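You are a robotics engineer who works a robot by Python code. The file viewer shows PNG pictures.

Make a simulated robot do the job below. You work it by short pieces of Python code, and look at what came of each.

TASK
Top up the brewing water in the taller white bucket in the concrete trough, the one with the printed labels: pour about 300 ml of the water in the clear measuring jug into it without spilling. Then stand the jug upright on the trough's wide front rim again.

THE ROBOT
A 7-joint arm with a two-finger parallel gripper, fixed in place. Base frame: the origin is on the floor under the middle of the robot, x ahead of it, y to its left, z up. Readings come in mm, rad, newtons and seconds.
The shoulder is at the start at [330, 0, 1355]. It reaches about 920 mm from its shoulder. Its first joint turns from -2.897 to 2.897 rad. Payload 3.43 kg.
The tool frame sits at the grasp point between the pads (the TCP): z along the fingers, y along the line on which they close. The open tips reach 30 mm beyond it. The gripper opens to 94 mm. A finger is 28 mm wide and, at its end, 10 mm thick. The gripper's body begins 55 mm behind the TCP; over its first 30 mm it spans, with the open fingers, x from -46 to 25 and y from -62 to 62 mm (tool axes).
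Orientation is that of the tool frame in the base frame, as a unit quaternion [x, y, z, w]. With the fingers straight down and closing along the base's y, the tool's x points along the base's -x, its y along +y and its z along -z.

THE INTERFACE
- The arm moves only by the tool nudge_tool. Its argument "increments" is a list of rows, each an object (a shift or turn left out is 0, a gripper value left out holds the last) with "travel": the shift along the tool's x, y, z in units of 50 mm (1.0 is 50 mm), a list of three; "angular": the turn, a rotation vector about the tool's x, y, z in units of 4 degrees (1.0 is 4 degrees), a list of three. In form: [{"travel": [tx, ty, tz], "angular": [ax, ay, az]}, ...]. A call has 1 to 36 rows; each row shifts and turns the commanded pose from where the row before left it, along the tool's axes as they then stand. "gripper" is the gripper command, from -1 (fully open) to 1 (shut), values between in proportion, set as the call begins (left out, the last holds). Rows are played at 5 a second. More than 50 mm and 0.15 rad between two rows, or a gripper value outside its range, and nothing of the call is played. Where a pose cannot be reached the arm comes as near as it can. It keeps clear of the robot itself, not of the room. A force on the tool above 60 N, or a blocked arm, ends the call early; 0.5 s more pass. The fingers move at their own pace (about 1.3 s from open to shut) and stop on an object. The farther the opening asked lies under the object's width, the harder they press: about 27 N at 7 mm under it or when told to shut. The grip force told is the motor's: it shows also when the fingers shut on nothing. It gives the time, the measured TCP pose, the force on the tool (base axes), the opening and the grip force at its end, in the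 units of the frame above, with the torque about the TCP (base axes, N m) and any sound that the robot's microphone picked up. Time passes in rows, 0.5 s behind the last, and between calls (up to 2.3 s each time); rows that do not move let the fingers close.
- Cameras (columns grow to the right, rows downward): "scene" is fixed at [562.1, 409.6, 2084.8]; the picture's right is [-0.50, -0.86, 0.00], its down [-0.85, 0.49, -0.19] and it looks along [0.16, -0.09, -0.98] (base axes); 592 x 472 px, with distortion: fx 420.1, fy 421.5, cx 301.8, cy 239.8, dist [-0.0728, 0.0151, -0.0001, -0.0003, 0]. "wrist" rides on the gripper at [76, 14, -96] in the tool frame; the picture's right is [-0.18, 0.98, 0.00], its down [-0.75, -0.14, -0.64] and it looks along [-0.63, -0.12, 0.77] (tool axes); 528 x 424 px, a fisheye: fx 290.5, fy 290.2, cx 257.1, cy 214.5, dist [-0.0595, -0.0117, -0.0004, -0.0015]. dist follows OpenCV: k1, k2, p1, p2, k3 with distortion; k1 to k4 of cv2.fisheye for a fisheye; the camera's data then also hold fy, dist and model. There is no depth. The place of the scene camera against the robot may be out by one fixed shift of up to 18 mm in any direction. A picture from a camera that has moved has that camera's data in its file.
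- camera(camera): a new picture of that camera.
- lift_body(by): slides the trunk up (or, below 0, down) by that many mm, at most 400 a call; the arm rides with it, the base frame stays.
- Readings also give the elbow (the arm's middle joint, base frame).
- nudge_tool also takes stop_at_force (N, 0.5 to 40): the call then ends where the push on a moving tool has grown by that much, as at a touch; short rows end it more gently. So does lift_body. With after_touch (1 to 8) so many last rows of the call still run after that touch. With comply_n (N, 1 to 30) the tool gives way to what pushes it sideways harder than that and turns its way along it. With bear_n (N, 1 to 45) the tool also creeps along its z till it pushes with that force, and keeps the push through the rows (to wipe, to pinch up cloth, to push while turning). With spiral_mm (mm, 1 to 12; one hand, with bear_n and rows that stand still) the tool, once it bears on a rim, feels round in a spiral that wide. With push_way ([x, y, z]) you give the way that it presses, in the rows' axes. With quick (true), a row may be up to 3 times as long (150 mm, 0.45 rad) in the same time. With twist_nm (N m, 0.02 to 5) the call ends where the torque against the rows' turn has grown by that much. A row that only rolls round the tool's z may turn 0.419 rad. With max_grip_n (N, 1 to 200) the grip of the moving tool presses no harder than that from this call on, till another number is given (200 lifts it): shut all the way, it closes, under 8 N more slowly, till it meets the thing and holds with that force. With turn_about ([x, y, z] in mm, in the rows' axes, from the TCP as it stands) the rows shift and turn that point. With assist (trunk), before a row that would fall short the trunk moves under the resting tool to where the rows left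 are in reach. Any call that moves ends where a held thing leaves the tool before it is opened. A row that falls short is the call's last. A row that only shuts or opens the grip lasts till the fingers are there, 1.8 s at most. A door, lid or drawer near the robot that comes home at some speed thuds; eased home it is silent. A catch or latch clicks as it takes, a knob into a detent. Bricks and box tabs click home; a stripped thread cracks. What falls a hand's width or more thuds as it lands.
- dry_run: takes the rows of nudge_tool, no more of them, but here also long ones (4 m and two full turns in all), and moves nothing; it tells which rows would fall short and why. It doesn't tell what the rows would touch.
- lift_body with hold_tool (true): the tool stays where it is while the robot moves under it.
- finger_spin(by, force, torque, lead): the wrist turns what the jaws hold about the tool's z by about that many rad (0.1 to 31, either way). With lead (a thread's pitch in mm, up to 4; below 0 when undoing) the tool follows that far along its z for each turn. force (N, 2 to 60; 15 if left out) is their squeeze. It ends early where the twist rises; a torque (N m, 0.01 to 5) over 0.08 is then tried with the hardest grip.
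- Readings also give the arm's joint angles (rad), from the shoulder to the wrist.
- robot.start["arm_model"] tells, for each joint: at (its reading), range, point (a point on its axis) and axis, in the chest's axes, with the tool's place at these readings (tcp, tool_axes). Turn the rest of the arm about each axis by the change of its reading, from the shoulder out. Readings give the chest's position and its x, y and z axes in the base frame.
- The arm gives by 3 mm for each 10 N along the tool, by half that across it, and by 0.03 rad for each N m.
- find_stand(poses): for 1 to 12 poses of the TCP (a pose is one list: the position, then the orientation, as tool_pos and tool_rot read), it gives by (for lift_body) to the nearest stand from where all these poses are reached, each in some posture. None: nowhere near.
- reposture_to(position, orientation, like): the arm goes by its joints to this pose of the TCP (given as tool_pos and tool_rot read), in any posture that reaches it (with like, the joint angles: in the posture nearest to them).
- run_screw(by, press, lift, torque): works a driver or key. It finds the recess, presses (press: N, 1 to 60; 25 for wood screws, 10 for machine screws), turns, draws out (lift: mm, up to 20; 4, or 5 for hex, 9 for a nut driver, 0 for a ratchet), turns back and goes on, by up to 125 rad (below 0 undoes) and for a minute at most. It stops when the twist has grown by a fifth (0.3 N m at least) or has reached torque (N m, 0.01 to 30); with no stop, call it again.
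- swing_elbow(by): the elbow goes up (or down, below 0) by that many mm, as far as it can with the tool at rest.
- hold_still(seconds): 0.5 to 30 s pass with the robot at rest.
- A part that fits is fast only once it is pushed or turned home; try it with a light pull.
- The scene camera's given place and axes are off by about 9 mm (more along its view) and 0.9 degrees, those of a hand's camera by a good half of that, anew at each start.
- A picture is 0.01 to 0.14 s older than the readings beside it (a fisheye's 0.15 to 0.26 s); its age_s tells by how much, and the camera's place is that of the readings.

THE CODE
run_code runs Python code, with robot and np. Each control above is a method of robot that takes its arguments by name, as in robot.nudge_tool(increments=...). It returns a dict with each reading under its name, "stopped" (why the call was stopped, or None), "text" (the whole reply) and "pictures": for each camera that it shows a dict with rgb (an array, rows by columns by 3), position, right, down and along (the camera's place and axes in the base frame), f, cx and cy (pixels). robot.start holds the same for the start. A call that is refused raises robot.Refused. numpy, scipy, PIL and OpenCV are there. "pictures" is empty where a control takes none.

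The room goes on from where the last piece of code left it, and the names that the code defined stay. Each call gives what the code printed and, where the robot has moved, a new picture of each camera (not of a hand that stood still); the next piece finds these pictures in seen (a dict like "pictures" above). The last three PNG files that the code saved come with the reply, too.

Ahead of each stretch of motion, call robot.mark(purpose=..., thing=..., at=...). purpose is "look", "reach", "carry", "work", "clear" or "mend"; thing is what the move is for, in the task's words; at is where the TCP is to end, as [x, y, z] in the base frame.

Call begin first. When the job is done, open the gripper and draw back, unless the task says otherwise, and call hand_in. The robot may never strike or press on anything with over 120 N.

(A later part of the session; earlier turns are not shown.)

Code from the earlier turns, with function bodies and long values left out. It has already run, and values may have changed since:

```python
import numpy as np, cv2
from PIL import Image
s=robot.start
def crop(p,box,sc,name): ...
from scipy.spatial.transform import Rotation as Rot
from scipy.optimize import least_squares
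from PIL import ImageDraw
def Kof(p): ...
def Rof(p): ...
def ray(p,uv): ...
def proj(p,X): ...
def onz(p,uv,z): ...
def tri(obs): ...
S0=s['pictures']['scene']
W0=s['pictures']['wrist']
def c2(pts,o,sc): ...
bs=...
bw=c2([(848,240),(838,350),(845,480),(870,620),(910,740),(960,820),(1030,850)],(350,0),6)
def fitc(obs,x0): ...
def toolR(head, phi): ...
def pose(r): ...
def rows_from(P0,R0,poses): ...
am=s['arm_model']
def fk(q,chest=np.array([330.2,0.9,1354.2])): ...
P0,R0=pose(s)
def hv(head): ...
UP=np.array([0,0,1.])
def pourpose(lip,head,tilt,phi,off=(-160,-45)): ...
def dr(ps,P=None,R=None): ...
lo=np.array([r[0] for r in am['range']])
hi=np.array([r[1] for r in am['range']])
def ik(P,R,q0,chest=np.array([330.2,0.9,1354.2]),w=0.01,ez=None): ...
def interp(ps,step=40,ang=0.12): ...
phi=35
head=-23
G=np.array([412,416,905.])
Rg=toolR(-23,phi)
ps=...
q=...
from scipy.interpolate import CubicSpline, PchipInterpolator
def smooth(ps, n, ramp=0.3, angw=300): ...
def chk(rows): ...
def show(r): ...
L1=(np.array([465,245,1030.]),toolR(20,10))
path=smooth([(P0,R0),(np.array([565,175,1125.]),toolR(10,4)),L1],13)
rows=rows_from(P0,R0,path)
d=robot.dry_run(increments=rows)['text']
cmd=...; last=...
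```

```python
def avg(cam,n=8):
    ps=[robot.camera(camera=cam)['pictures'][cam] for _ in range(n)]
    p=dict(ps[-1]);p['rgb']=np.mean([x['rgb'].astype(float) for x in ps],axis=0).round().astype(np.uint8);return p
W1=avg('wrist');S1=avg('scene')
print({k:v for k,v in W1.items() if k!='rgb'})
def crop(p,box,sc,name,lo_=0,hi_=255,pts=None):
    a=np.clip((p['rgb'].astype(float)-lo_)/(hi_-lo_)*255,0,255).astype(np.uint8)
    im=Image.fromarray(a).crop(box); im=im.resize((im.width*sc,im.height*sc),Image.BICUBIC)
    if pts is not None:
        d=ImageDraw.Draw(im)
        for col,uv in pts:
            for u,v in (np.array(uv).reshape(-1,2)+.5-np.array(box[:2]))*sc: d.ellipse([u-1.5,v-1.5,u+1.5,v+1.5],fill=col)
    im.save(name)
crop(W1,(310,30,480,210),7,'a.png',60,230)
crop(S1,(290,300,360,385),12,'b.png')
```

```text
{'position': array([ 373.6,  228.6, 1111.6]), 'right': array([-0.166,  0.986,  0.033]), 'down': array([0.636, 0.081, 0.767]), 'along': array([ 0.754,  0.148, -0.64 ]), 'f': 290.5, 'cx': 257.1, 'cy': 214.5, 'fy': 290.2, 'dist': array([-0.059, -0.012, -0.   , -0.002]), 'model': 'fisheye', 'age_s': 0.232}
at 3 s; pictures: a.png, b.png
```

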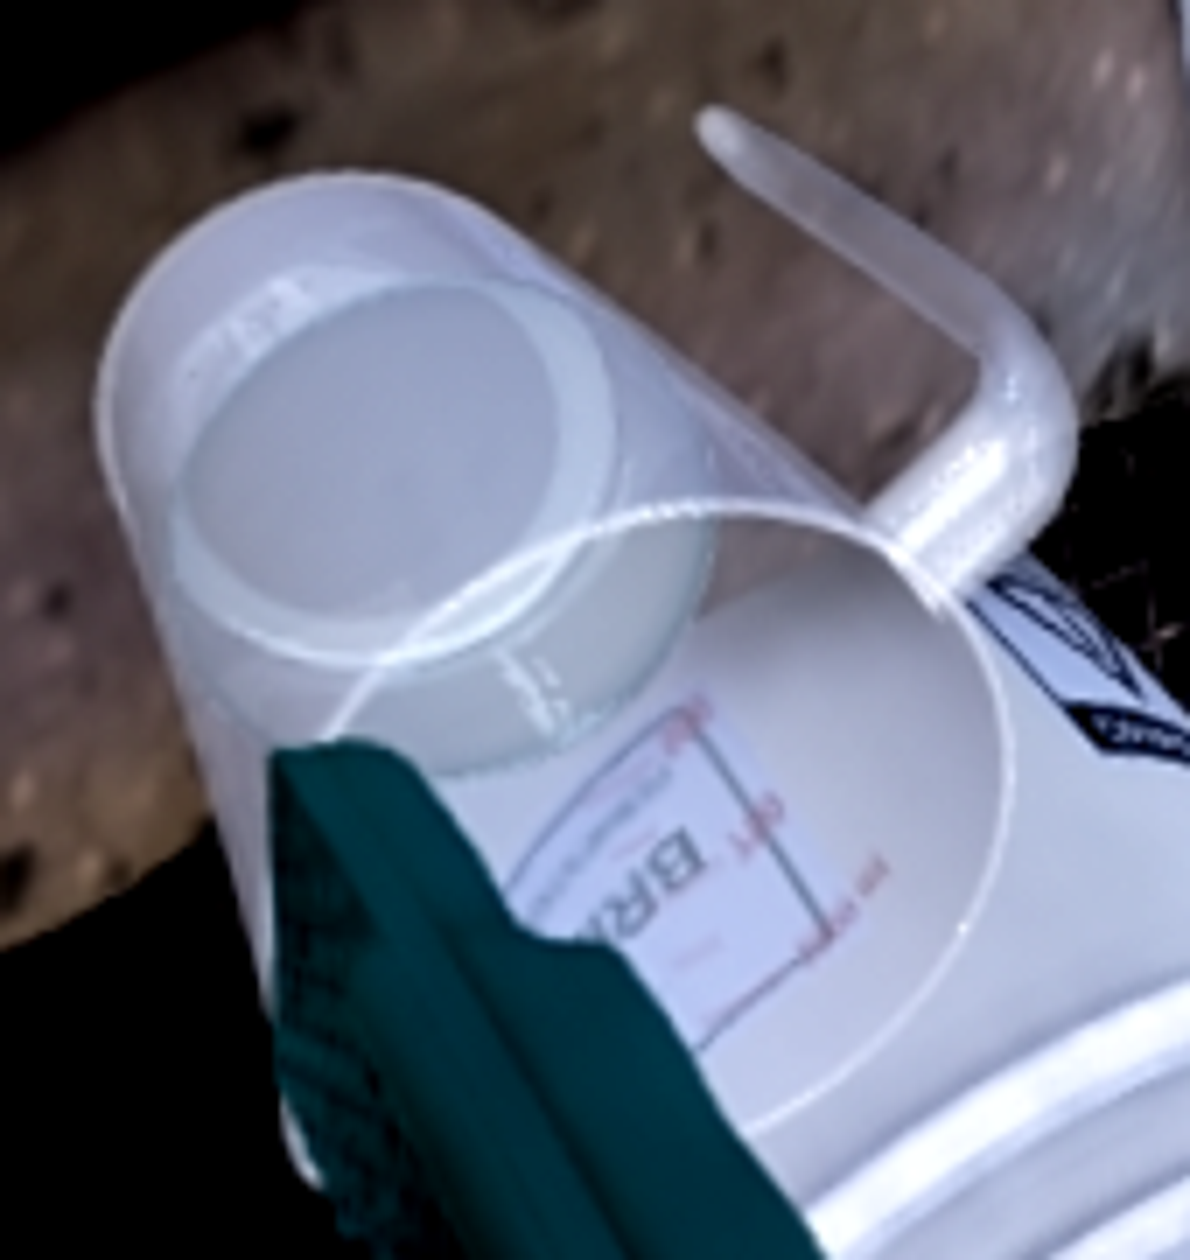

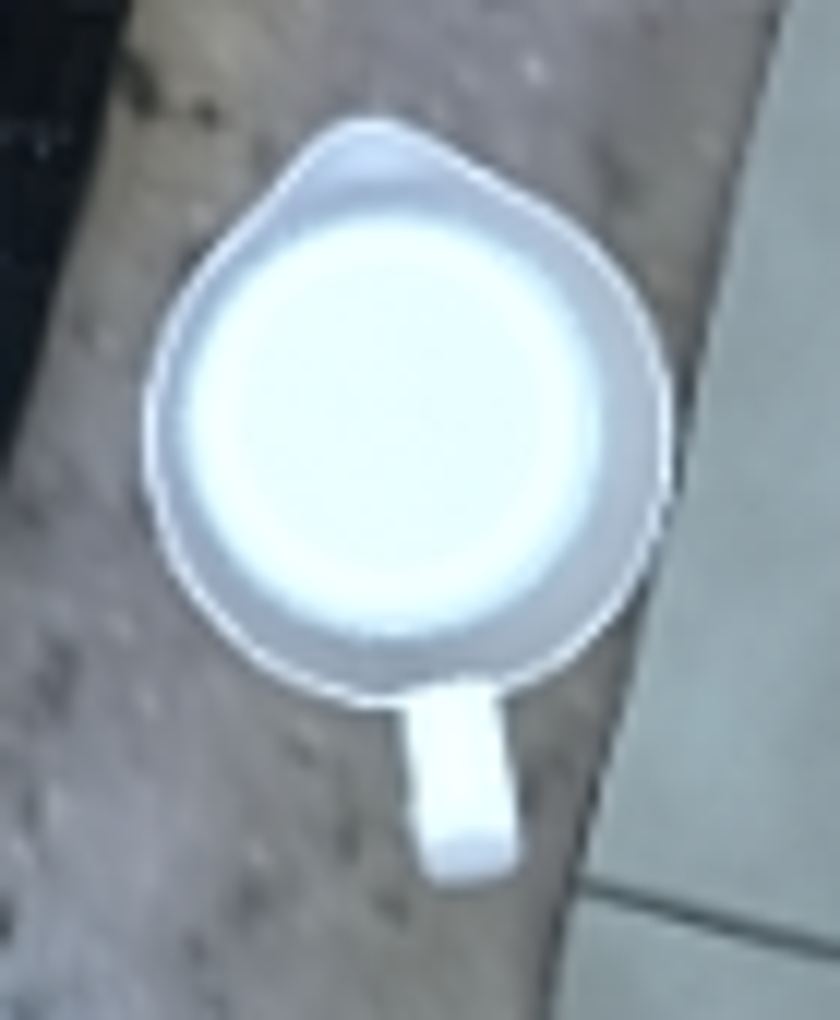

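```python
o=(310,30)
w_rim=c2([(335,738),(400,640),(480,580),(560,535),(640,512),(720,503),(800,515),(870,540),(970,620),(1003,700),(1010,780),(997,860),(962,930),(900,1010),(820,1085),(750,1130)],o,7)
w_bot=c2([(98,410),(113,340),(168,253),(250,196),(350,172),(430,183)],o,7)
w_boti=c2([(175,565),(240,630),(340,662),(430,650),(530,590),(590,520),(612,430),(595,350)],o,7)
w_wat=c2([(180,480),(230,400),(310,325),(400,285),(480,275),(600,310),(690,400),(715,480),(712,560),(670,650),(600,720),(540,755),(450,778),(180,630)],o,7)
s_rim=c2([(148,430),(160,345),(200,275),(165,540),(230,635),(310,688),(370,702),(560,665),(630,590),(668,450),(650,335),(595,255)],(290,300),12)
s_wat=c2([(187,425),(245,275),(390,213),(540,275),(602,425),(545,578),(390,640),(245,578)],(290,300),12)
crop(W1,(150,20,400,240),5,'a.png',20,180)
crop(W0,(250,0,420,130),7,'b.png',20,200)
crop(S1,(280,200,380,330),8,'c.png',20,220)
for z in (930,940,950,960):
    P=onz(W1,w_rim,z); r=least_squares(lambda x:np.linalg.norm(P[:,:2]-x[:2],axis=1)-x[2],[500,400,50]);print('rim',z,r.x,r.fun.std())
for z in (770,785,800,815):
    P=onz(W1,np.r_[w_bot,w_boti],z); r=least_squares(lambda x:np.linalg.norm(P[:,:2]-x[:2],axis=1)-x[2],[500,400,50]);print('bot',z,r.x,r.fun.std())
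for z in (830,845,860,875):
    P=onz(W1,w_wat,z); r=least_squares(lambda x:np.linalg.norm(P[:,:2]-x[:2],axis=1)-x[2],[500,400,50]);print('wat',z,r.x,r.fun.std())
```

```text
rim 930 [488.739 388.086  56.363] 0.5971902281373894
rim 940 [482.398 379.303  53.259] 0.5643053036804825
rim 950 [476.058 370.521  50.156] 0.5314203792235828
rim 960 [469.718 361.739  47.052] 0.49853545476667194
bot 770 [499.99  405.385  55.107] 1.8684960587454906
bot 785 [494.44  397.623  52.687] 1.786448515182218
bot 800 [488.89  389.86   50.267] 1.7044009716189985
bot 815 [483.34  382.097  47.848] 1.6223534280558196
wat 830 [494.615 398.193  51.237] 0.4359051549493486
wat 845 [488.169 389.159  48.508] 0.41268577524679345
wat 860 [481.723 380.125  45.779] 0.3894663955442376
wat 875 [475.277 371.092  43.049] 0.3662470158416605
at 3 s; pictures: a.png, b.png, c.png
```

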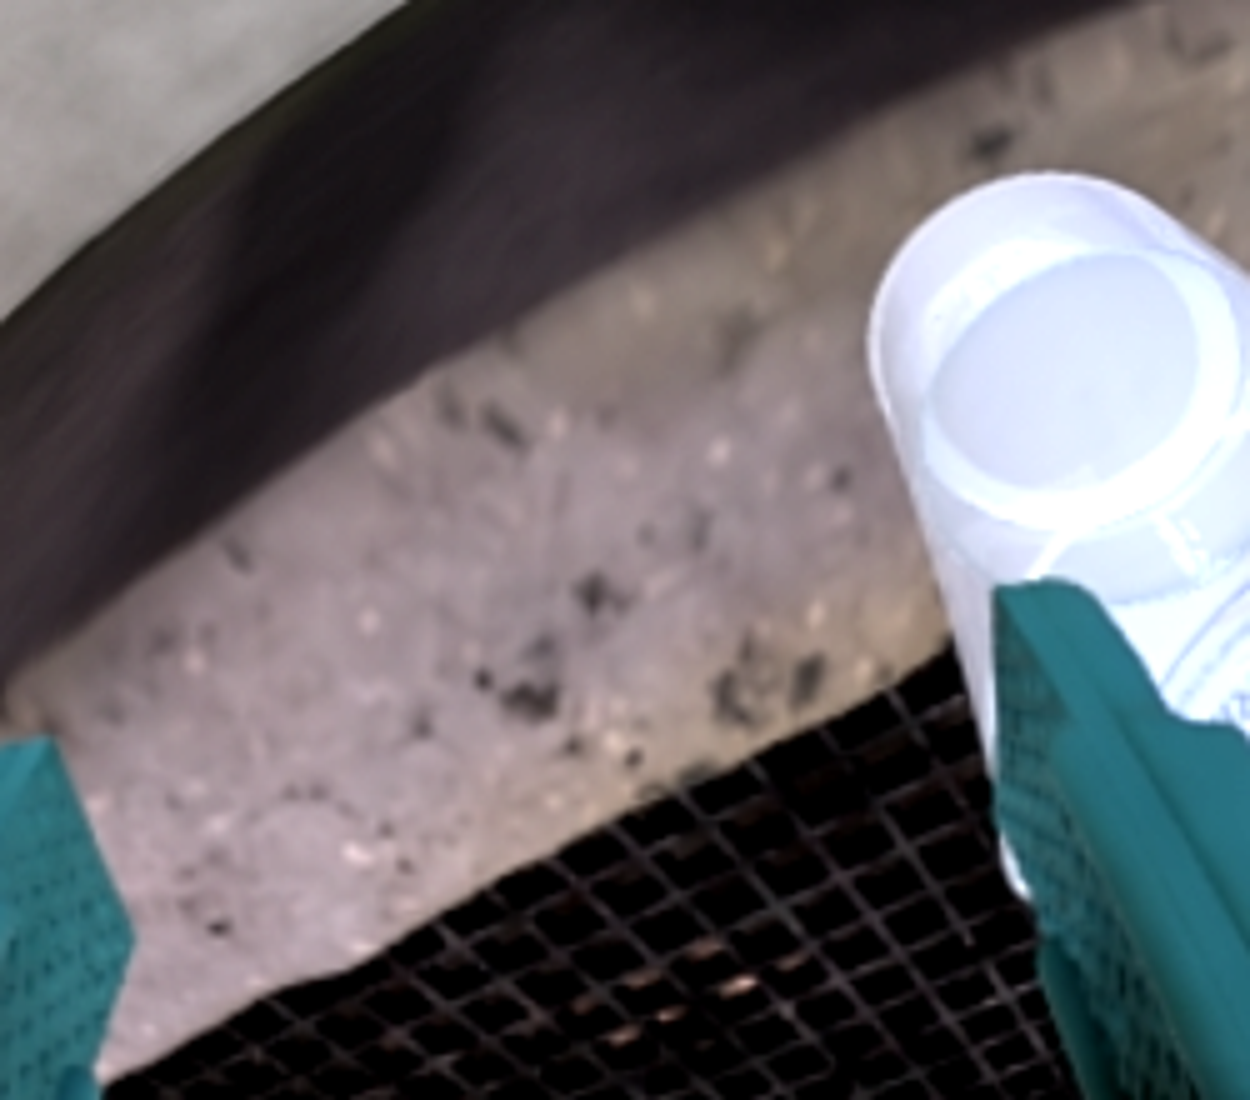

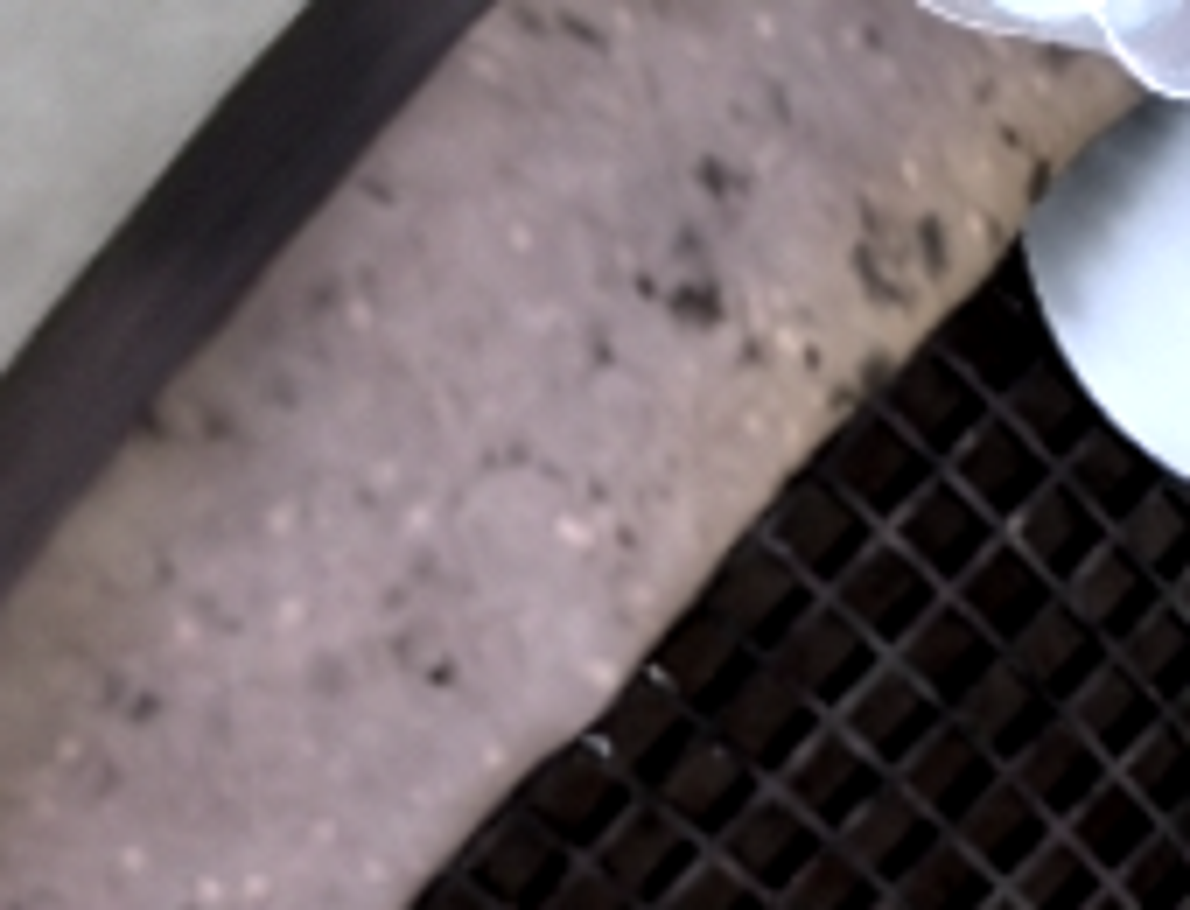

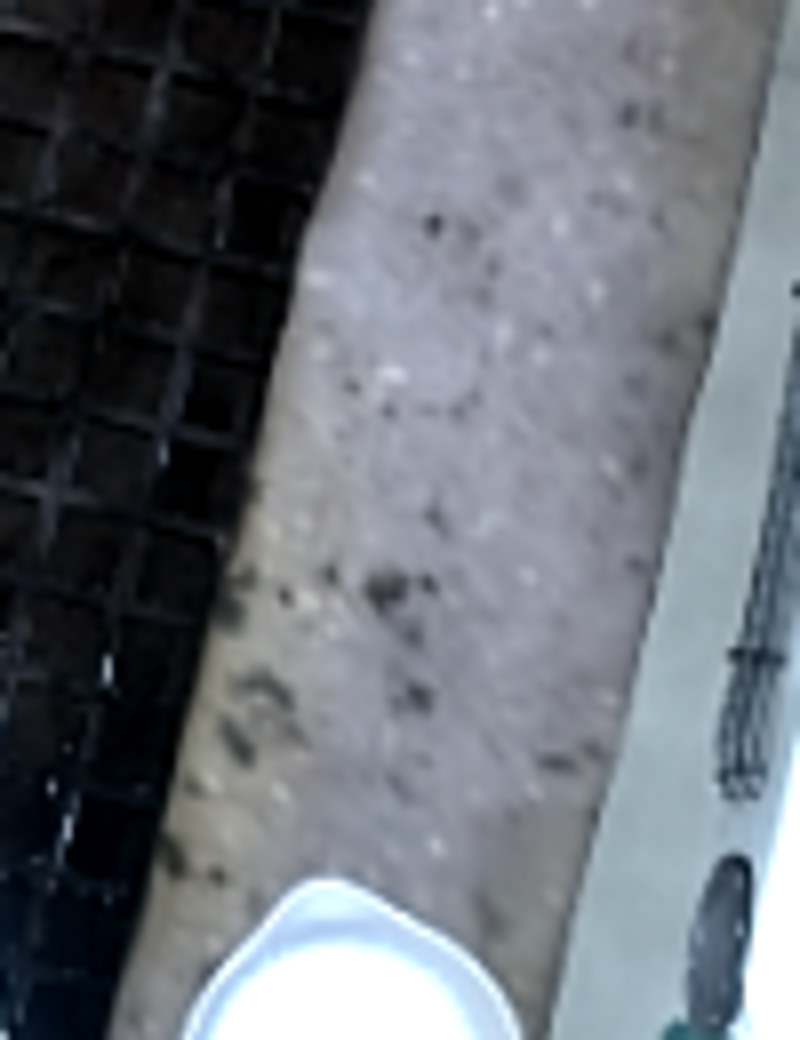

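```python
pa=c2([(218,928),(357,853),(484,680),(531,698),(594,593),(633,758),(807,678),(504,427),(718,450),(368,618),(423,724),(571,746),(838,478),(237,554)],(150,20),5)
pb=c2([(439,673),(572,528),(646,287),(696,301),(714,174),(811,355),(931,243),(583,28),(765,24),(520,236),(602,351),(750,351),(873,38),(375,189)],(250,0),7)
pc=c2([(434,223),(391,374),(428,583),(385,590),(416,696),(286,596),(238,742),(558,764),(435,845),(531,574),(435,516),(330,574),(np.nan,np.nan),(636,565)],(280,200),8)
pa=np.r_[pa,[(86,253)]];pb=np.r_[pb,[(211,197)]];pc=np.r_[pc,[(371.5,130)]]
for i in range(len(pa)): print(tri([(W1,pa[i]),(W0,pb[i])]))
def adj(p,x):
    R=Rof(p);q=dict(p);q['position']=np.array(p['position'])+R@x[:3];R=R@Rot.from_rotvec(x[3:6]).as_matrix()
    q['right'],q['down'],q['along']=R.T;return q
def circres(p,uv,c,z,r):
    P=onz(p,uv,z);v=P[:,:2]-c;Q=np.c_[c+v/np.linalg.norm(v,axis=1,keepdims=True)*r,np.full(len(P),z)]
    return np.sign(np.linalg.norm(v,axis=1)-r)*np.linalg.norm(proj(p,Q)-uv,axis=1)
bw1=c2([(923,622),(985,597),(1030,562),(1054,540)],(0,0),2)
X0=np.array([tri([(W1,pa[i]),(W0,pb[i])])[0] for i in range(len(pa))])
def res(x):
    w0,w1,sc=adj(W0,x[:6]),adj(W1,x[:6]),adj(S1,x[6:12]);c=x[12:14];zr,rr,zw,rw,zb,rb=x[14:20];X=x[24:].reshape(-1,3)
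    e=[(proj(w1,X)-pa).ravel()/.5,(proj(w0,X)-pb).ravel()/.5,np.nan_to_num(proj(sc,X)-pc).ravel()/.4,
       x[:3]/3,x[3:6]/.005,x[6:9]/10,x[9:12]/.009,
       circres(w1,w_rim,c,zr,rr)/.6,circres(sc,s_rim,c,zr,rr)/.4,circres(w1,w_wat,c,zw,rw)/.7,circres(sc,s_wat,c,zw,rw)/.8,circres(w1,w_bot,c,zb,rb)/1.,circres(w1,w_boti,c,zb+3,rb-2)/1.5,
       circres(sc,bs,x[20:22],x[22],x[23])/1.,circres(w0,bw,x[20:22],x[22],x[23]-6)/2,circres(w1,bw1,x[20:22],x[22],x[23])/3]
    return np.concatenate(e)
x0=np.r_[np.zeros(12),488,388,930,56,845,48,795,48,620,612,1020,150,X0.ravel()]
r=least_squares(res,x0,loss='soft_l1');xb=r.x
print('wrist',xb[:6],'scene',xb[6:12]);print('jug',xb[12:20],'bucket',xb[20:24]);print(xb[24:].reshape(-1,3));print(r.fun.round(1))
```

```text
(array([758.834, 189.663, 774.339]), [array([-0.6, -0.3]), array([0.5, 0.1])])
(array([715.474, 235.992, 774.458]), [array([-0.6, -0.3]), array([0.5, 0.1])])
(array([638.389, 267.849, 774.114]), [array([-0.4, -0.2]), array([0.3, 0.1])])
(array([643.395, 282.831, 774.127]), [array([-0.3, -0.1]), array([0.2, 0. ])])
(array([601.209, 293.652, 775.96 ]), [array([-0.4, -0.2]), array([0.3, 0. ])])
(array([661.603, 317.747, 775.426]), [array([-0.4, -0.2]), array([0.3, 0. ])])
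(array([622.841, 363.607, 773.794]), [array([-0.4, -0.2]), array([0.3, 0. ])])
(array([551.761, 260.813, 775.439]), [array([-0.1, -0.1]), array([0.1, 0. ])])
(array([549.287, 317.507, 775.898]), [array([-0.1, -0.1]), array([0.1, 0. ])])
(array([620.033, 231.822, 773.84 ]), [array([-0.3, -0.1]), array([0.2, 0. ])])
(array([658.845, 251.969, 772.831]), [array([-0.4, -0.2]), array([0.3, 0.1])])
(array([660.163, 298.027, 774.682]), [array([-0.3, -0.1]), array([0.2, 0. ])])
(array([551.873, 352.543, 775.158]), [array([0.1, 0. ]), array([-0.1, -0. ])])
(array([601.901, 192.567, 772.779]), [array([-0.6, -0.3]), array([0.5, 0.1])])
(array([978.202, -94.217, 773.801]), [array([1.1, 0.6]), array([-1.3, -0.4])])
wrist [-0.445 -2.478 -2.696 -0.002 -0.    -0.   ] scene [-5.797  4.525 -4.671 -0.002 -0.003  0.011]
jug [491.782 396.132 919.931  59.442 831.377  51.185 785.216  53.006] bucket [ 623.394  629.454 1003.818  153.676]
[[756.567 189.204 774.827]
 [713.284 235.649 774.718]
 [635.511 267.092 775.056]
 [641.342 282.365 773.88 ]
 [599.509 293.421 774.935]
 [659.285 317.232 775.642]
 [620.277 362.877 774.357]
 [549.265 260.119 775.43 ]
 [547.158 317.123 775.032]
 [617.432 230.981 774.432]
 [656.28  251.163 773.505]
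 [657.944 297.583 774.682]
 [549.686 351.981 774.433]
 [599.425 192.174 773.051]
 [977.139 -95.996 772.96 ]]
[-0.4 -0.3 -0.3 -0.3 -0.2  0.   0.1 -0.1  0.  -0.1 -0.1 -0.1 -0.3  0.   0.2  0.1  0.3  0.  -0.3  0.1 -0.4  0.   0.1 -0.1  0.4  0.2 -0.2 -0.2  2.8  0.6  0.8
  0.2  0.8  0.3  0.1 -0.3  0.1  0.2  0.2  0.6  0.2  0.   0.1 -0.2 -0.4 -0.1 -0.3  0.2 -0.2 -0.1  0.1 -0.   0.1  0.1 -0.8  0.1  0.7  0.1 -3.2 -0.9  0.2 -0.
  0.3 -0.1 -0.3 -0.1  0.2  0.1  0.5  0.2  0.   0.  -0.2  0.2 -0.  -0.   0.2 -0.1 -0.6  0.4 -0.5  0.4  0.2 -0.1  0.   0.   0.2 -0.2 -0.1 -0.3 -0.1 -0.8 -0.9
 -0.5 -0.1 -0.  -0.6  0.5 -0.5 -0.3 -0.3  1.2 -1.2  1.6  0.7  0.9  0.  -0.5 -1.7 -1.8  0.  -0.1  0.1  0.7 -0.3 -1.  -0.   0.9 -0.2  0.8  0.5  0.2 -0.1 -0.
 -0.7  0.8  0.5 -0.5  0.3 -0.   0.4 -0.9 -0.5 -0.1  0.4  0.3  0.6  0.5  0.7  0.1 -0.4 -0.5 -1.  -0.  -0.5 -0.2 -0.1 -0.   0.1  0.4  0.1  0.1 -0.2  0.1  0.4
  0.4  0.2 -0.5 -1.7 -0.4  0.6  0.6  0.2  0.4 -0.1 -0.9  0.8 -0.7 -0.9 -0.6 -0.2 -0.3  0.5  0.9 -0.3 -1.9 -0.3  0.5  0.4 -0.1  0.2  0.2  0.2  0.5  1.   0.5
 -1.9  0.5  0.8  1.5]
at 3 s; pictures: none, as the robot has not moved
```

```python
w0,w1,sc=adj(W0,xb[:6]),adj(W1,xb[:6]),adj(S1,xb[6:12]);C=xb[12:14]
print('bot r',np.linalg.norm(onz(w1,w_bot,776)[:,:2]-C,axis=1),np.linalg.norm(onz(w1,w_boti,779)[:,:2]-C,axis=1))
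hs=onz(sc,c2([(403,705),(497,692),(425,872),(520,862),(472,886),(370,117)],(290,300),12),915);print(hs)
print(np.degrees(np.arctan2(*(hs[:,:2]-C).T[::-1])),np.linalg.norm(hs[:,:2]-C,axis=1))
print('root',onz(w1,c2([(893,555),(945,610)],o,7),918))
print('spout',tri([(sc,c2([(370,119)],(290,300),12)[0]),(w0,(350+420/6-.5,83/6-.5))]))
def onplane(p,uv,az,lat=0):
    h=hv(az);n=np.cross(UP,h);d=np.atleast_2d(ray(p,uv));c=np.r_[C,0]+lat*n
    t=((c-p['position'])@n)/(d@n);X=p['position']+d*t[:,None]
    return np.c_[(X-c)@h,X[:,2]]
mid=c2([(715,125),(760,165),(850,228),(940,290),(1000,340),(1028,400),(1020,460),(975,515),(915,575)],o,7)
inner=c2([(700,140),(745,188),(860,272),(975,355),(975,395),(930,450),(868,512)],o,7)
outer=c2([(725,103),(800,148),(900,215),(1000,285),(1055,355),(1078,430),(1062,500),(1020,550),(950,605)],o,7)
for az in (156,158,160):
    print(az,'mid',onplane(w1,mid,az).round(1).tolist())
    print('inner (near edge)',onplane(w1,inner,az,9).round(1).tolist())
    print('outer (far edge)',onplane(w1,outer,az,-9).round(1).tolist())
```

```text
bot r [50.429 49.711 49.338 49.294 49.795 50.03 ] [49.067 54.186 58.493 59.758 58.866 58.768 55.886 52.045]
[[441.754 427.651 915.   ]
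 [433.288 407.902 915.   ]
 [407.831 442.364 915.   ]
 [398.711 422.858 915.   ]
 [399.779 434.864 915.   ]
 [558.198 366.058 915.   ]]
[147.787 168.623 151.158 163.978 157.169 -24.362] [59.13  59.667 95.84  96.833 99.824 72.907]
root [[434.835 405.704 918.   ]
 [439.26  418.992 918.   ]]
spout (array([558.8  , 367.424, 940.445]), [array([-0.2, -0.3]), array([-0.1, -0.5])])
156 mid [[95.6, 795.9], [94.1, 814.4], [94.8, 844.2], [96.3, 870.2], [96.3, 887.2], [91.5, 899.9], [83.0, 907.1], [71.1, 908.6], [57.4, 909.0]]
inner (near edge) [[88.8, 809.9], [86.3, 829.2], [87.1, 865.2], [89.0, 895.7], [83.9, 901.4], [72.1, 902.9], [58.0, 903.2]]
outer (far edge) [[103.7, 779.0], [104.8, 806.2], [105.8, 839.3], [107.0, 868.6], [103.4, 887.9], [95.8, 901.9], [84.9, 909.4], [73.8, 910.6], [59.1, 908.9]]
158 mid [[94.8, 801.0], [93.4, 819.2], [94.0, 848.5], [95.4, 874.1], [95.5, 890.9], [90.8, 903.2], [82.4, 910.0], [70.8, 911.1], [57.3, 911.0]]
inner (near edge) [[88.5, 814.7], [86.0, 833.5], [86.8, 869.1], [88.7, 899.1], [83.7, 904.5], [72.1, 905.6], [58.2, 905.4]]
outer (far edge) [[102.4, 784.6], [103.5, 811.4], [104.4, 843.9], [105.6, 872.8], [102.1, 891.6], [94.7, 905.2], [84.1, 912.2], [73.2, 913.0], [58.7, 910.9]]
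160 mid [[94.2, 806.1], [92.7, 823.9], [93.4, 852.8], [94.7, 878.0], [94.8, 894.5], [90.2, 906.4], [82.0, 912.9], [70.6, 913.5], [57.3, 912.9]]
inner (near edge) [[88.2, 819.4], [85.8, 837.8], [86.6, 872.9], [88.4, 902.5], [83.5, 907.7], [72.1, 908.3], [58.4, 907.6]]
outer (far edge) [[101.2, 790.1], [102.4, 816.5], [103.2, 848.5], [104.4, 876.9], [101.0, 895.3], [93.8, 908.4], [83.3, 914.9], [72.6, 915.4], [58.3, 912.8]]
at 3 s; pictures: none, as the robot has not moved
```

```python
def circ(c,z,r,n=90):
    t=np.linspace(0,2*np.pi,n);return np.c_[c[0]+r*np.cos(t),c[1]+r*np.sin(t),np.full(n,z)]
crop(W0,(370,0,470,40),11,'a.png',60,255,[('red',proj(w0,circ(C,920,59.4))),('lime',proj(w0,circ(C,775,49.5))),('blue',proj(w0,circ(C,831,51)))])
crop(W1,(330,120,480,300),6,'b.png',0,160)
P1,R1=pose(last)
for uv in [(697,275),(728,272),(768,325),(792,328),(888,473),(835,485),(808,515)]:
    d=R1.T@ray(w1,np.array(uv)/2-.5);c=R1.T@(w1['position']-P1);print(uv,(c+d*(14-c[0])/d[0]).round(1))
HA=157.3;a_=hv(HA);b_=hv(HA+90);print(a_,b_)
def jp(a,b,z): return np.r_[C,0]+a*a_+b*b_+z*UP
Rg=toolR(HA-90,80)
G=jp(95,8,868);pre=G-65*Rg[:,2]
def tiltR(head,t): return Rot.from_rotvec(np.cross(UP,hv(head))*np.radians(t)).as_matrix()
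LIP=jp(-73,0,920)
def jugpose(lip,t,dh=0):
    M=tiltR(HA-180+dh,t)@Rot.from_euler('z',dh,degrees=True).as_matrix()
    return np.array(lip)+M@(G-LIP),M@Rg
ps=[(jp(60,125,930),toolR(55,60)),(pre,Rg),(G,Rg),(G+[0,0,260],Rg)]
for t,z in((20,1190),(55,1110),(70,1070),(85,1050)): ps.append(jugpose([635,620,z],t))
print(dr(ps,*cmd))
q=np.array(last['joint angles'])
for a,b in zip([cmd]+ps[:-1],ps):
    for P,R in interp([a,b]): q,e,pts=ik(P,R,q)
    print(b[0].round(),q,round(e,1),'el',pts[3].round(),'wr',pts[5].round())
```

```text
(697, 275) [14.  51.2 34.7]
(728, 272) [14.  59.7 34.7]
(768, 325) [14.  60.3  7.2]
(792, 328) [14.  65.4  4.9]
(888, 473) [ 14.   66.  -40.6]
(835, 485) [ 14.   55.1 -40.7]
(808, 515) [ 14.   48.3 -45.4]
[-0.923  0.386  0.   ] [-0.386 -0.923  0.   ]
would fall short: row 2, 3, 4, 5, 6, 7, 8 (row 2: joint 3, 5, 6 at its end (1 is at the shoulder); short by 81.0 mm and 0.419 rad; another posture of the arm reaches the last pose; with assist the robot looks for a place from which the rows are in reach)
[388. 304. 930.] [-1.066  1.366 -2.566  2.247 -2.862  2.007 -0.388] 0.6 el [ 485.  323. 1248.] wr [ 286.  159. 1033.]
[376. 366. 879.] [-1.327  1.28  -2.566  1.856 -2.862  2.007 -0.424] 42.5 el [ 394.  342. 1218.] wr [237. 219. 948.]
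[401. 425. 868.] [-1.299  1.313 -2.566  1.727 -2.862  1.874 -0.471] 43.2 el [ 404.  344. 1230.] wr [253. 273. 939.]
[ 401.  425. 1128.] [-1.161  1.931 -2.537  2.426 -2.837  1.949 -0.421] 0.0 el [ 453.  338. 1456.] wr [ 323.  239. 1164.]
[ 470.  680. 1199.] [-1.093  2.082 -2.53   1.701 -2.862  1.067 -0.287] 0.0 el [ 466.  311. 1509.] wr [ 403.  489. 1232.]
[ 504.  666. 1218.] [-1.069  2.164 -2.566  1.749 -2.862  1.029  0.363] 13.9 el [ 468.  296. 1536.] wr [ 425.  479. 1258.]
[ 534.  654. 1210.] [-1.033  2.163 -2.566  1.76  -2.862  1.041  0.621] 23.5 el [ 479.  291. 1536.] wr [ 441.  473. 1256.]
[ 571.  638. 1213.] [-0.989  2.164 -2.566  1.76  -2.862  1.055  0.879] 31.0 el [ 491.  284. 1536.] wr [ 462.  467. 1257.]
at 3 s; pictures: scene, wrist, a.png, b.png
```

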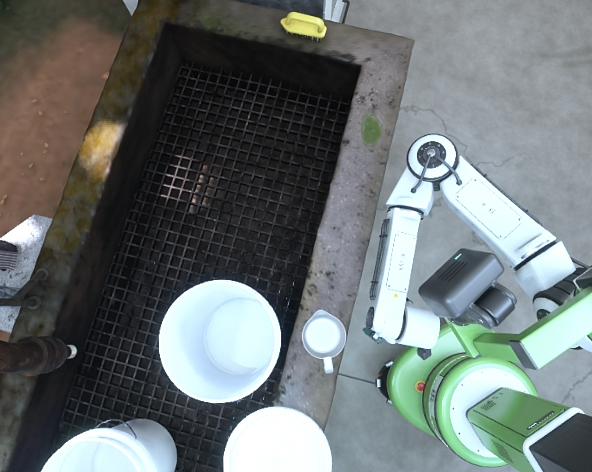

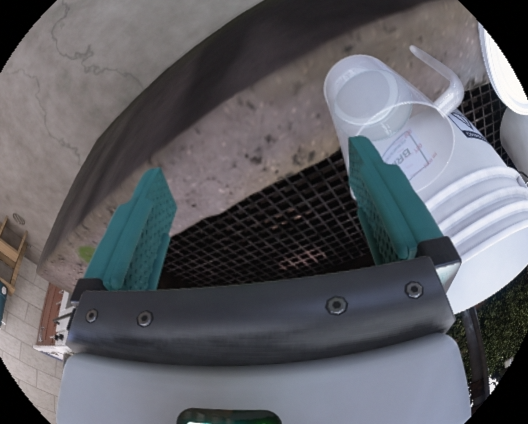

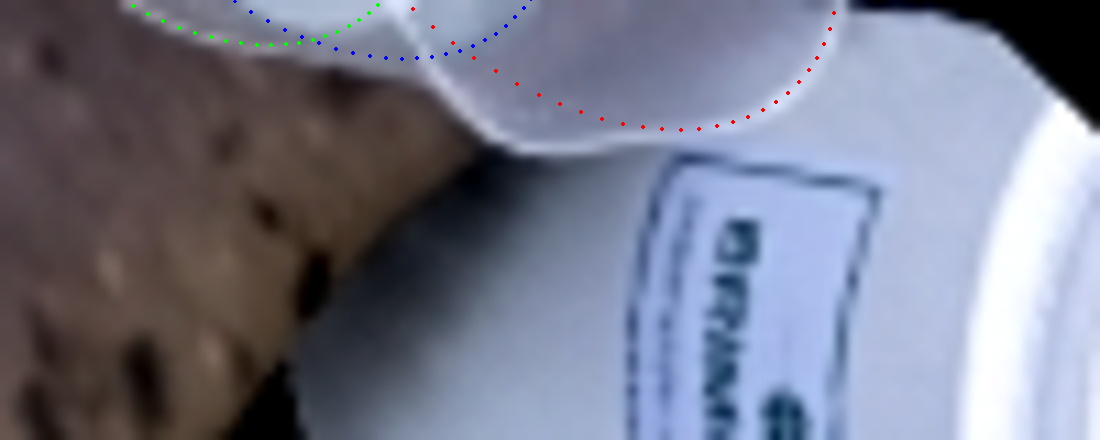

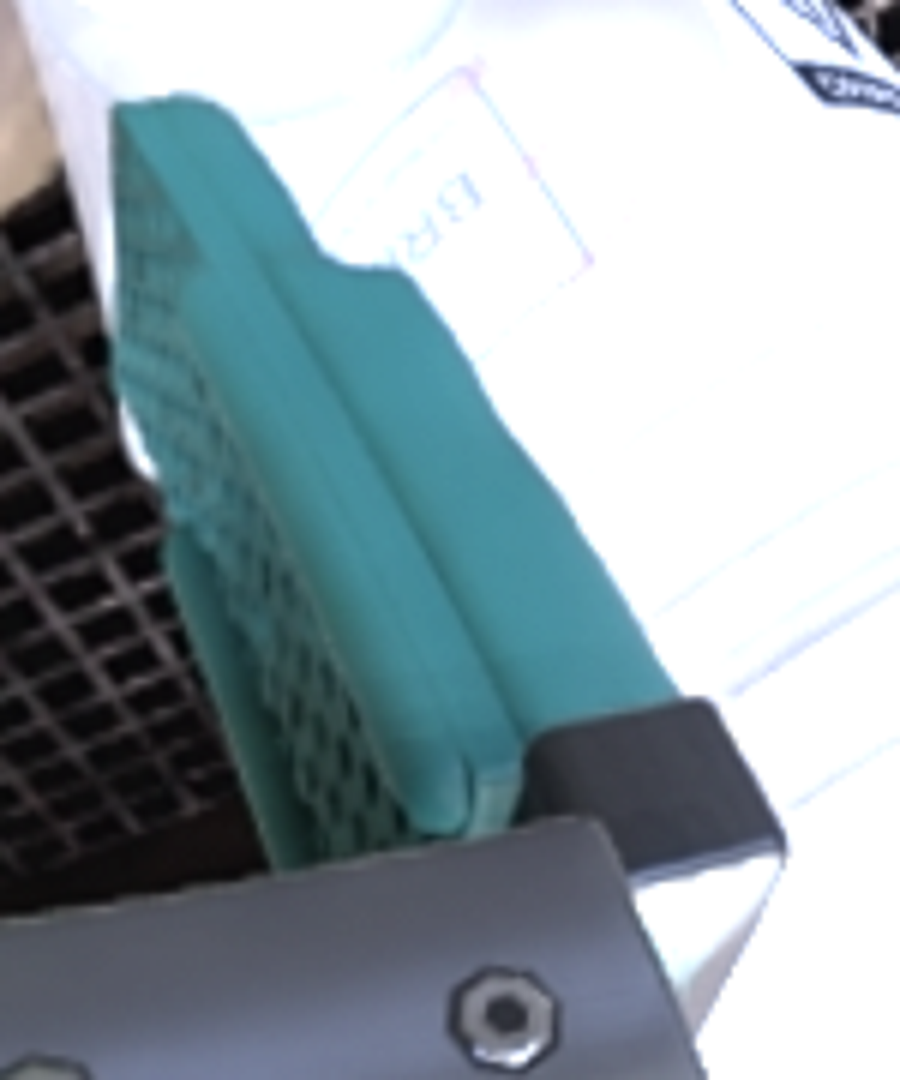

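```python
# inner shape of the jug: cone with a small spout
def vol_model(r0=48.3,r1=58.0,z0=3,H=145,sp=13,spH=30):
    g=np.mgrid[-75:76:1.5,-60:61:1.5,z0+.5:H:1.0];f,l,u=g.reshape(3,-1)
    rr=r0+(r1-r0)*(u-z0)/(H-z0)+sp*np.clip((u-(H-spH))/spH,0,1)**2*np.exp(-(np.arctan2(l,f)/0.33)**2)
    m=np.hypot(f,l)<rr;return f[m],u[m],2.25e-3
f_,u_,dv=vol_model()
print('level->ml',[(h,round((u_<h).sum()*dv)) for h in (15,20,25,50,53,56,59,62,145)])
def keep(t,lipf=71,lipu=144):
    t=np.radians(t);return (((u_-lipu)*np.cos(t)-(f_-lipf)*np.sin(t))<0).sum()*dv
print('tilt->kept',[(t,round(keep(t))) for t in range(40,90,2)])
BC=xb[20:22];BZ=xb[22]
for phi in (10,15,20,25):
  for dh in (-15,0,15):
    Rg=toolR(HA-180,phi);G=jp(92,0,878);pre=G-80*Rg[:,2]
    ps=[(jp(70,80,1000),toolR(-5,phi)),(pre,Rg),(G,Rg),(G+[0,0,150],Rg),(G+[15,25,250],Rg)]
    for t,z in((15,1150),(45,1112),(60,1080),(80,1050)): ps.append(jugpose([635,600,z],t,dh))
    print(phi,dh,dr(ps,*cmd))
```

```text
level->ml [(15, 90), (20, 128), (25, 166), (50, 368), (53, 393), (56, 418), (59, 444), (62, 470), (145, 1268)]
tilt->kept [(40, 681), (42, 643), (44, 603), (46, 561), (48, 515), (50, 469), (52, 420), (54, 372), (56, 326), (58, 282), (60, 240), (62, 201), (64, 165), (66, 131), (68, 101), (70, 74), (72, 51), (74, 31), (76, 16), (78, 5), (80, 0), (82, 0), (84, 0), (86, 0), (88, 0)]
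10 -15 would fall short: row 6, 7 (row 6: the arm would meet the robot's body; short by 55.0 mm and 0.087 rad; another posture of the arm reaches the last pose; with assist the robot looks for a place from which the rows are in reach)
10 0 would fall short: row 6 (row 6: the arm would meet the robot's body; short by 31.0 mm and 0.035 rad; another posture of the arm reaches the last pose; with assist the robot looks for a place from which the rows are in reach)
10 15 would fall short: row 9 (row 9: the arm is stretched; short by 28.0 mm and 0.209 rad; no clear posture reaches the last pose from here; it does with the tool turned by [0.175, -0.017, -0.489] rad about the base axes; with assist the robot looks for a place from which the rows are in reach)
15 -15 would fall short: row 6, 7 (row 6: the arm would meet the robot's body; short by 73.0 mm and 0.122 rad; another posture of the arm reaches the last pose; with assist the robot looks for a place from which the rows are in reach)
15 0 would fall short: row 6 (row 6: the arm would meet the robot's body; short by 28.0 mm and 0.035 rad; another posture of the arm reaches the last pose; with assist the robot looks for a place from which the rows are in reach)
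15 15 would fall short: row 9 (row 9: the arm is stretched; short by 25.0 mm and 0.175 rad; no clear posture reaches the last pose from here; it does with the tool turned by [0.227, -0.035, -0.471] rad about the base axes; with assist the robot looks for a place from which the rows are in reach)
20 -15 would fall short: row 6, 7 (row 6: the arm would meet the robot's body; short by 74.0 mm and 0.122 rad; another posture of the arm reaches the last pose; with assist the robot looks for a place from which the rows are in reach)
20 0 would fall short: row 6 (row 6: the arm would meet the robot's body; short by 42.0 mm and 0.052 rad; another posture of the arm reaches the last pose; with assist the robot looks for a place from which the rows are in reach)
20 15 would fall short: row 9 (row 9: the arm is stretched; short by 19.0 mm and 0.14 rad; another posture of the arm reaches the last pose; with assist the robot looks for a place from which the rows are in reach)
25 -15 would fall short: row 6, 7 (row 6: the arm would meet the robot's body; short by 84.0 mm and 0.14 rad; another posture of the arm reaches the last pose; with assist the robot looks for a place from which the rows are in reach)
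25 0 would fall short: row 6 (row 6: the arm would meet the robot's body; short by 55.0 mm and 0.07 rad; another posture of the arm reaches the last pose; with assist the robot looks for a place from which the rows are in reach)
25 15 would fall short: row 9 (row 9: the arm would meet the robot's body; short by 16.0 mm and 0.122 rad; another posture of the arm reaches the last pose; with assist the robot looks for a place from which the rows are in reach)
at 3 s; pictures: scene, wrist
```

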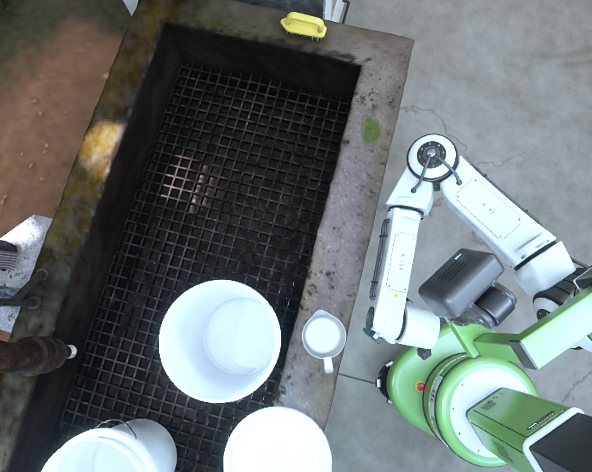

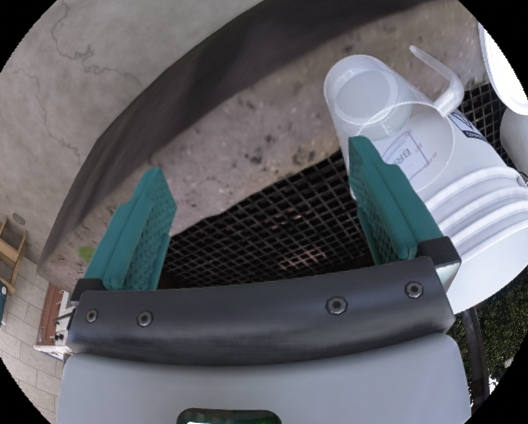

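```python
PHI=12
Rg=toolR(HA-180,PHI);G=jp(94,0,875);pre=G-85*Rg[:,2]
def lipz(t,cl): t=np.radians(t);return BZ+cl+max(145*np.cos(t)-23*np.sin(t),25)
for dh0,dh1,lx,ly in((15,5,650,600),(20,5,650,600),(20,10,645,600),(25,10,645,605),(20,0,650,600)):
    ps=[(jp(70,80,1000),toolR(-5,PHI)),(pre,Rg),(G,Rg),(G+[0,0,130],Rg),jugpose(LIP+[15,25,255],0,dh0/2),jugpose([620,540,lipz(15,25)],15,dh0)]
    for t,dh in((35,(dh0+dh1)/2),(50,dh1),(60,dh1),(72,dh1)): ps.append(jugpose([lx,ly,lipz(t,20)],t,dh))
    print(dh0,dh1,lx,ly,dr(ps,*cmd))
path=smooth([cmd,(jp(55,75,1005),toolR(-3,11)),(pre,Rg)],11)
rows=rows_from(*cmd,path);print(chk(rows))
d=robot.dry_run(increments=rows)['text'];print(d)
if d.startswith('every'):
    robot.mark(purpose='reach',thing='the clear measuring jug',at=G.tolist())
    last=robot.nudge_tool(increments=rows,gripper=-0.1);show(last);cmd=(pre,Rg);print(pre)
    W2=avg('wrist');w2=adj(W2,xb[:6])
    hd=np.array([jp(a,b,z) for b in(-10.5,10.5) for a,z in [(59,914),(72,914),(84,912),(92,905),(95,892)]+[(95,z) for z in range(880,795,-12)]])
    crop(W2,(120,40,400,300),4,'a.png',0,255,[('red',proj(w2,circ(C,920,59.4))),('lime',proj(w2,circ(C,775,49.5))),('blue',proj(w2,circ(C,831,51))),('yellow',proj(w2,hd))])
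```

```text
15 5 650 600 every row is in reach
20 5 650 600 every row is in reach
20 10 645 600 every row is in reach
25 10 645 605 would fall short: row 10 (row 10: joint 4 at its end (1 is at the shoulder); short by 7.0 mm and 0.052 rad; another posture of the arm reaches the last pose; with assist the robot looks for a place from which the rows are in reach)
20 0 650 600 every row is in reach
(np.float64(28.00769082443147), np.float64(0.0931106864589604))
every row is in reach
time: 5.7
tool_pos: [388.4, 439.6, 957.8]
tool_rot: [0.196, 0.975, -0.02, 0.104]
ft_force: [0.0, 0.1, 0.2]
torque: [-0.01, -0.01, 0.01]
finger_gap: 51.7
finger_force: 0.1
joint angles: [-0.623, 1.166, -1.681, 1.618, -2.077, 1.681, -0.463]
elbow: [582.9, 226.3, 1208.8]
joints allow a turn about the tool's z of: [3.665, -2.618]
trunk travel left (down, up): [-550.0, 60.0]
chest position: [330.2, 0.7, 1355.9]
chest axes: [[1.0, 0.0, -0.0002], [0.0, 1.0, -0.0001], [0.0002, 0.0001, 1.0]]
[388.76  439.227 958.143]
at 6 s; pictures: scene, wrist, a.png
```

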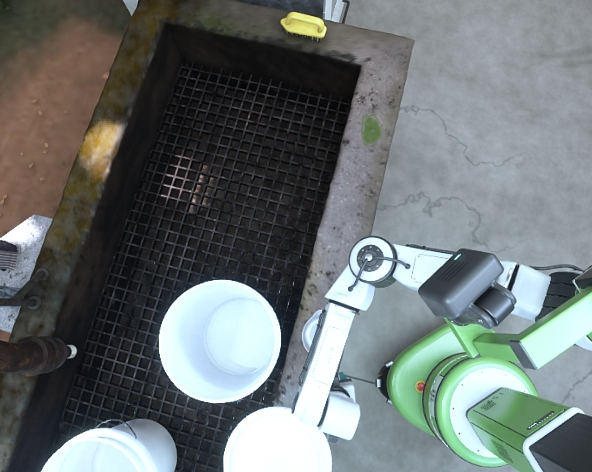

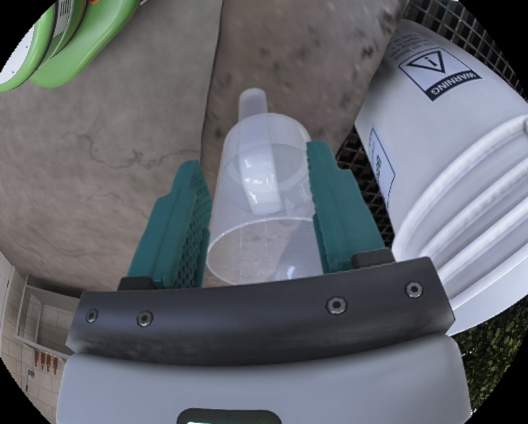

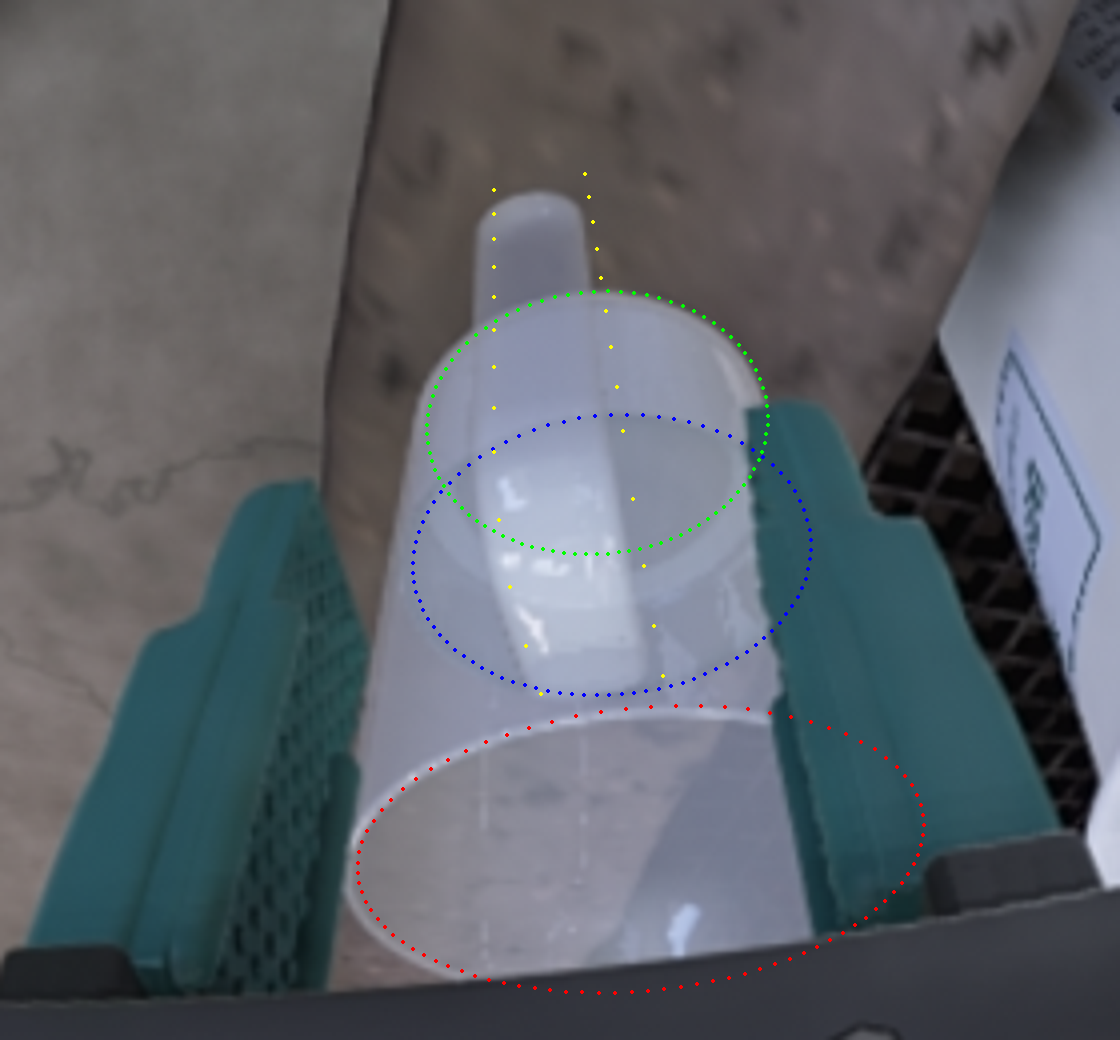

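```python
crop(W2,(180,70,340,300),5,'a.png',70,200)
P2,R2=pose(last)
for w,P,R,pts in((w2,P2,R2,c2([(318,482),(746,408),(368,645)],(120,40),4)),(w1,P1,R1,c2([(322,337),(697,275),(353,415)],(0,0),2))):
    c=R.T@(w['position']-P);print('cam',c)
    for uv in pts:
        d=R.T@ray(w,uv);print([(c+d*(z-c[2])/d[2]).round(1) for z in (30,)])
print(last['text']);print(robot.camera(camera='wrist')['text'])
```

```text
cam [ 81.689  14.68  -98.068]
[array([ 16.9, -28. ,  30. ])]
[array([17.2, 26.7, 30. ])]
[array([ -9.9, -28.9,  30. ])]
cam [ 79.949  16.425 -95.761]
[array([ 16.5, -46.8,  30. ])]
[array([16.4, 49.9, 30. ])]
[array([-10.1, -47.5,  30. ])]
time: 5.7
tool_pos: [388.4, 439.6, 957.8]
tool_rot: [0.196, 0.975, -0.02, 0.104]
ft_force: [0.0, 0.1, 0.2]
torque: [-0.01, -0.01, 0.01]
finger_gap: 51.7
finger_force: 0.1
joint angles: [-0.623, 1.166, -1.681, 1.618, -2.077, 1.681, -0.463]
elbow: [582.9, 226.3, 1208.8]
joints allow a turn about the tool's z of: [3.665, -2.618]
trunk travel left (down, up): [-550.0, 60.0]
chest position: [330.2, 0.7, 1355.9]
chest axes: [[1.0, 0.0, -0.0002], [0.0, 1.0, -0.0001], [0.0002, 0.0001, 1.0]]
taken
at 6 s; pictures: a.png
```

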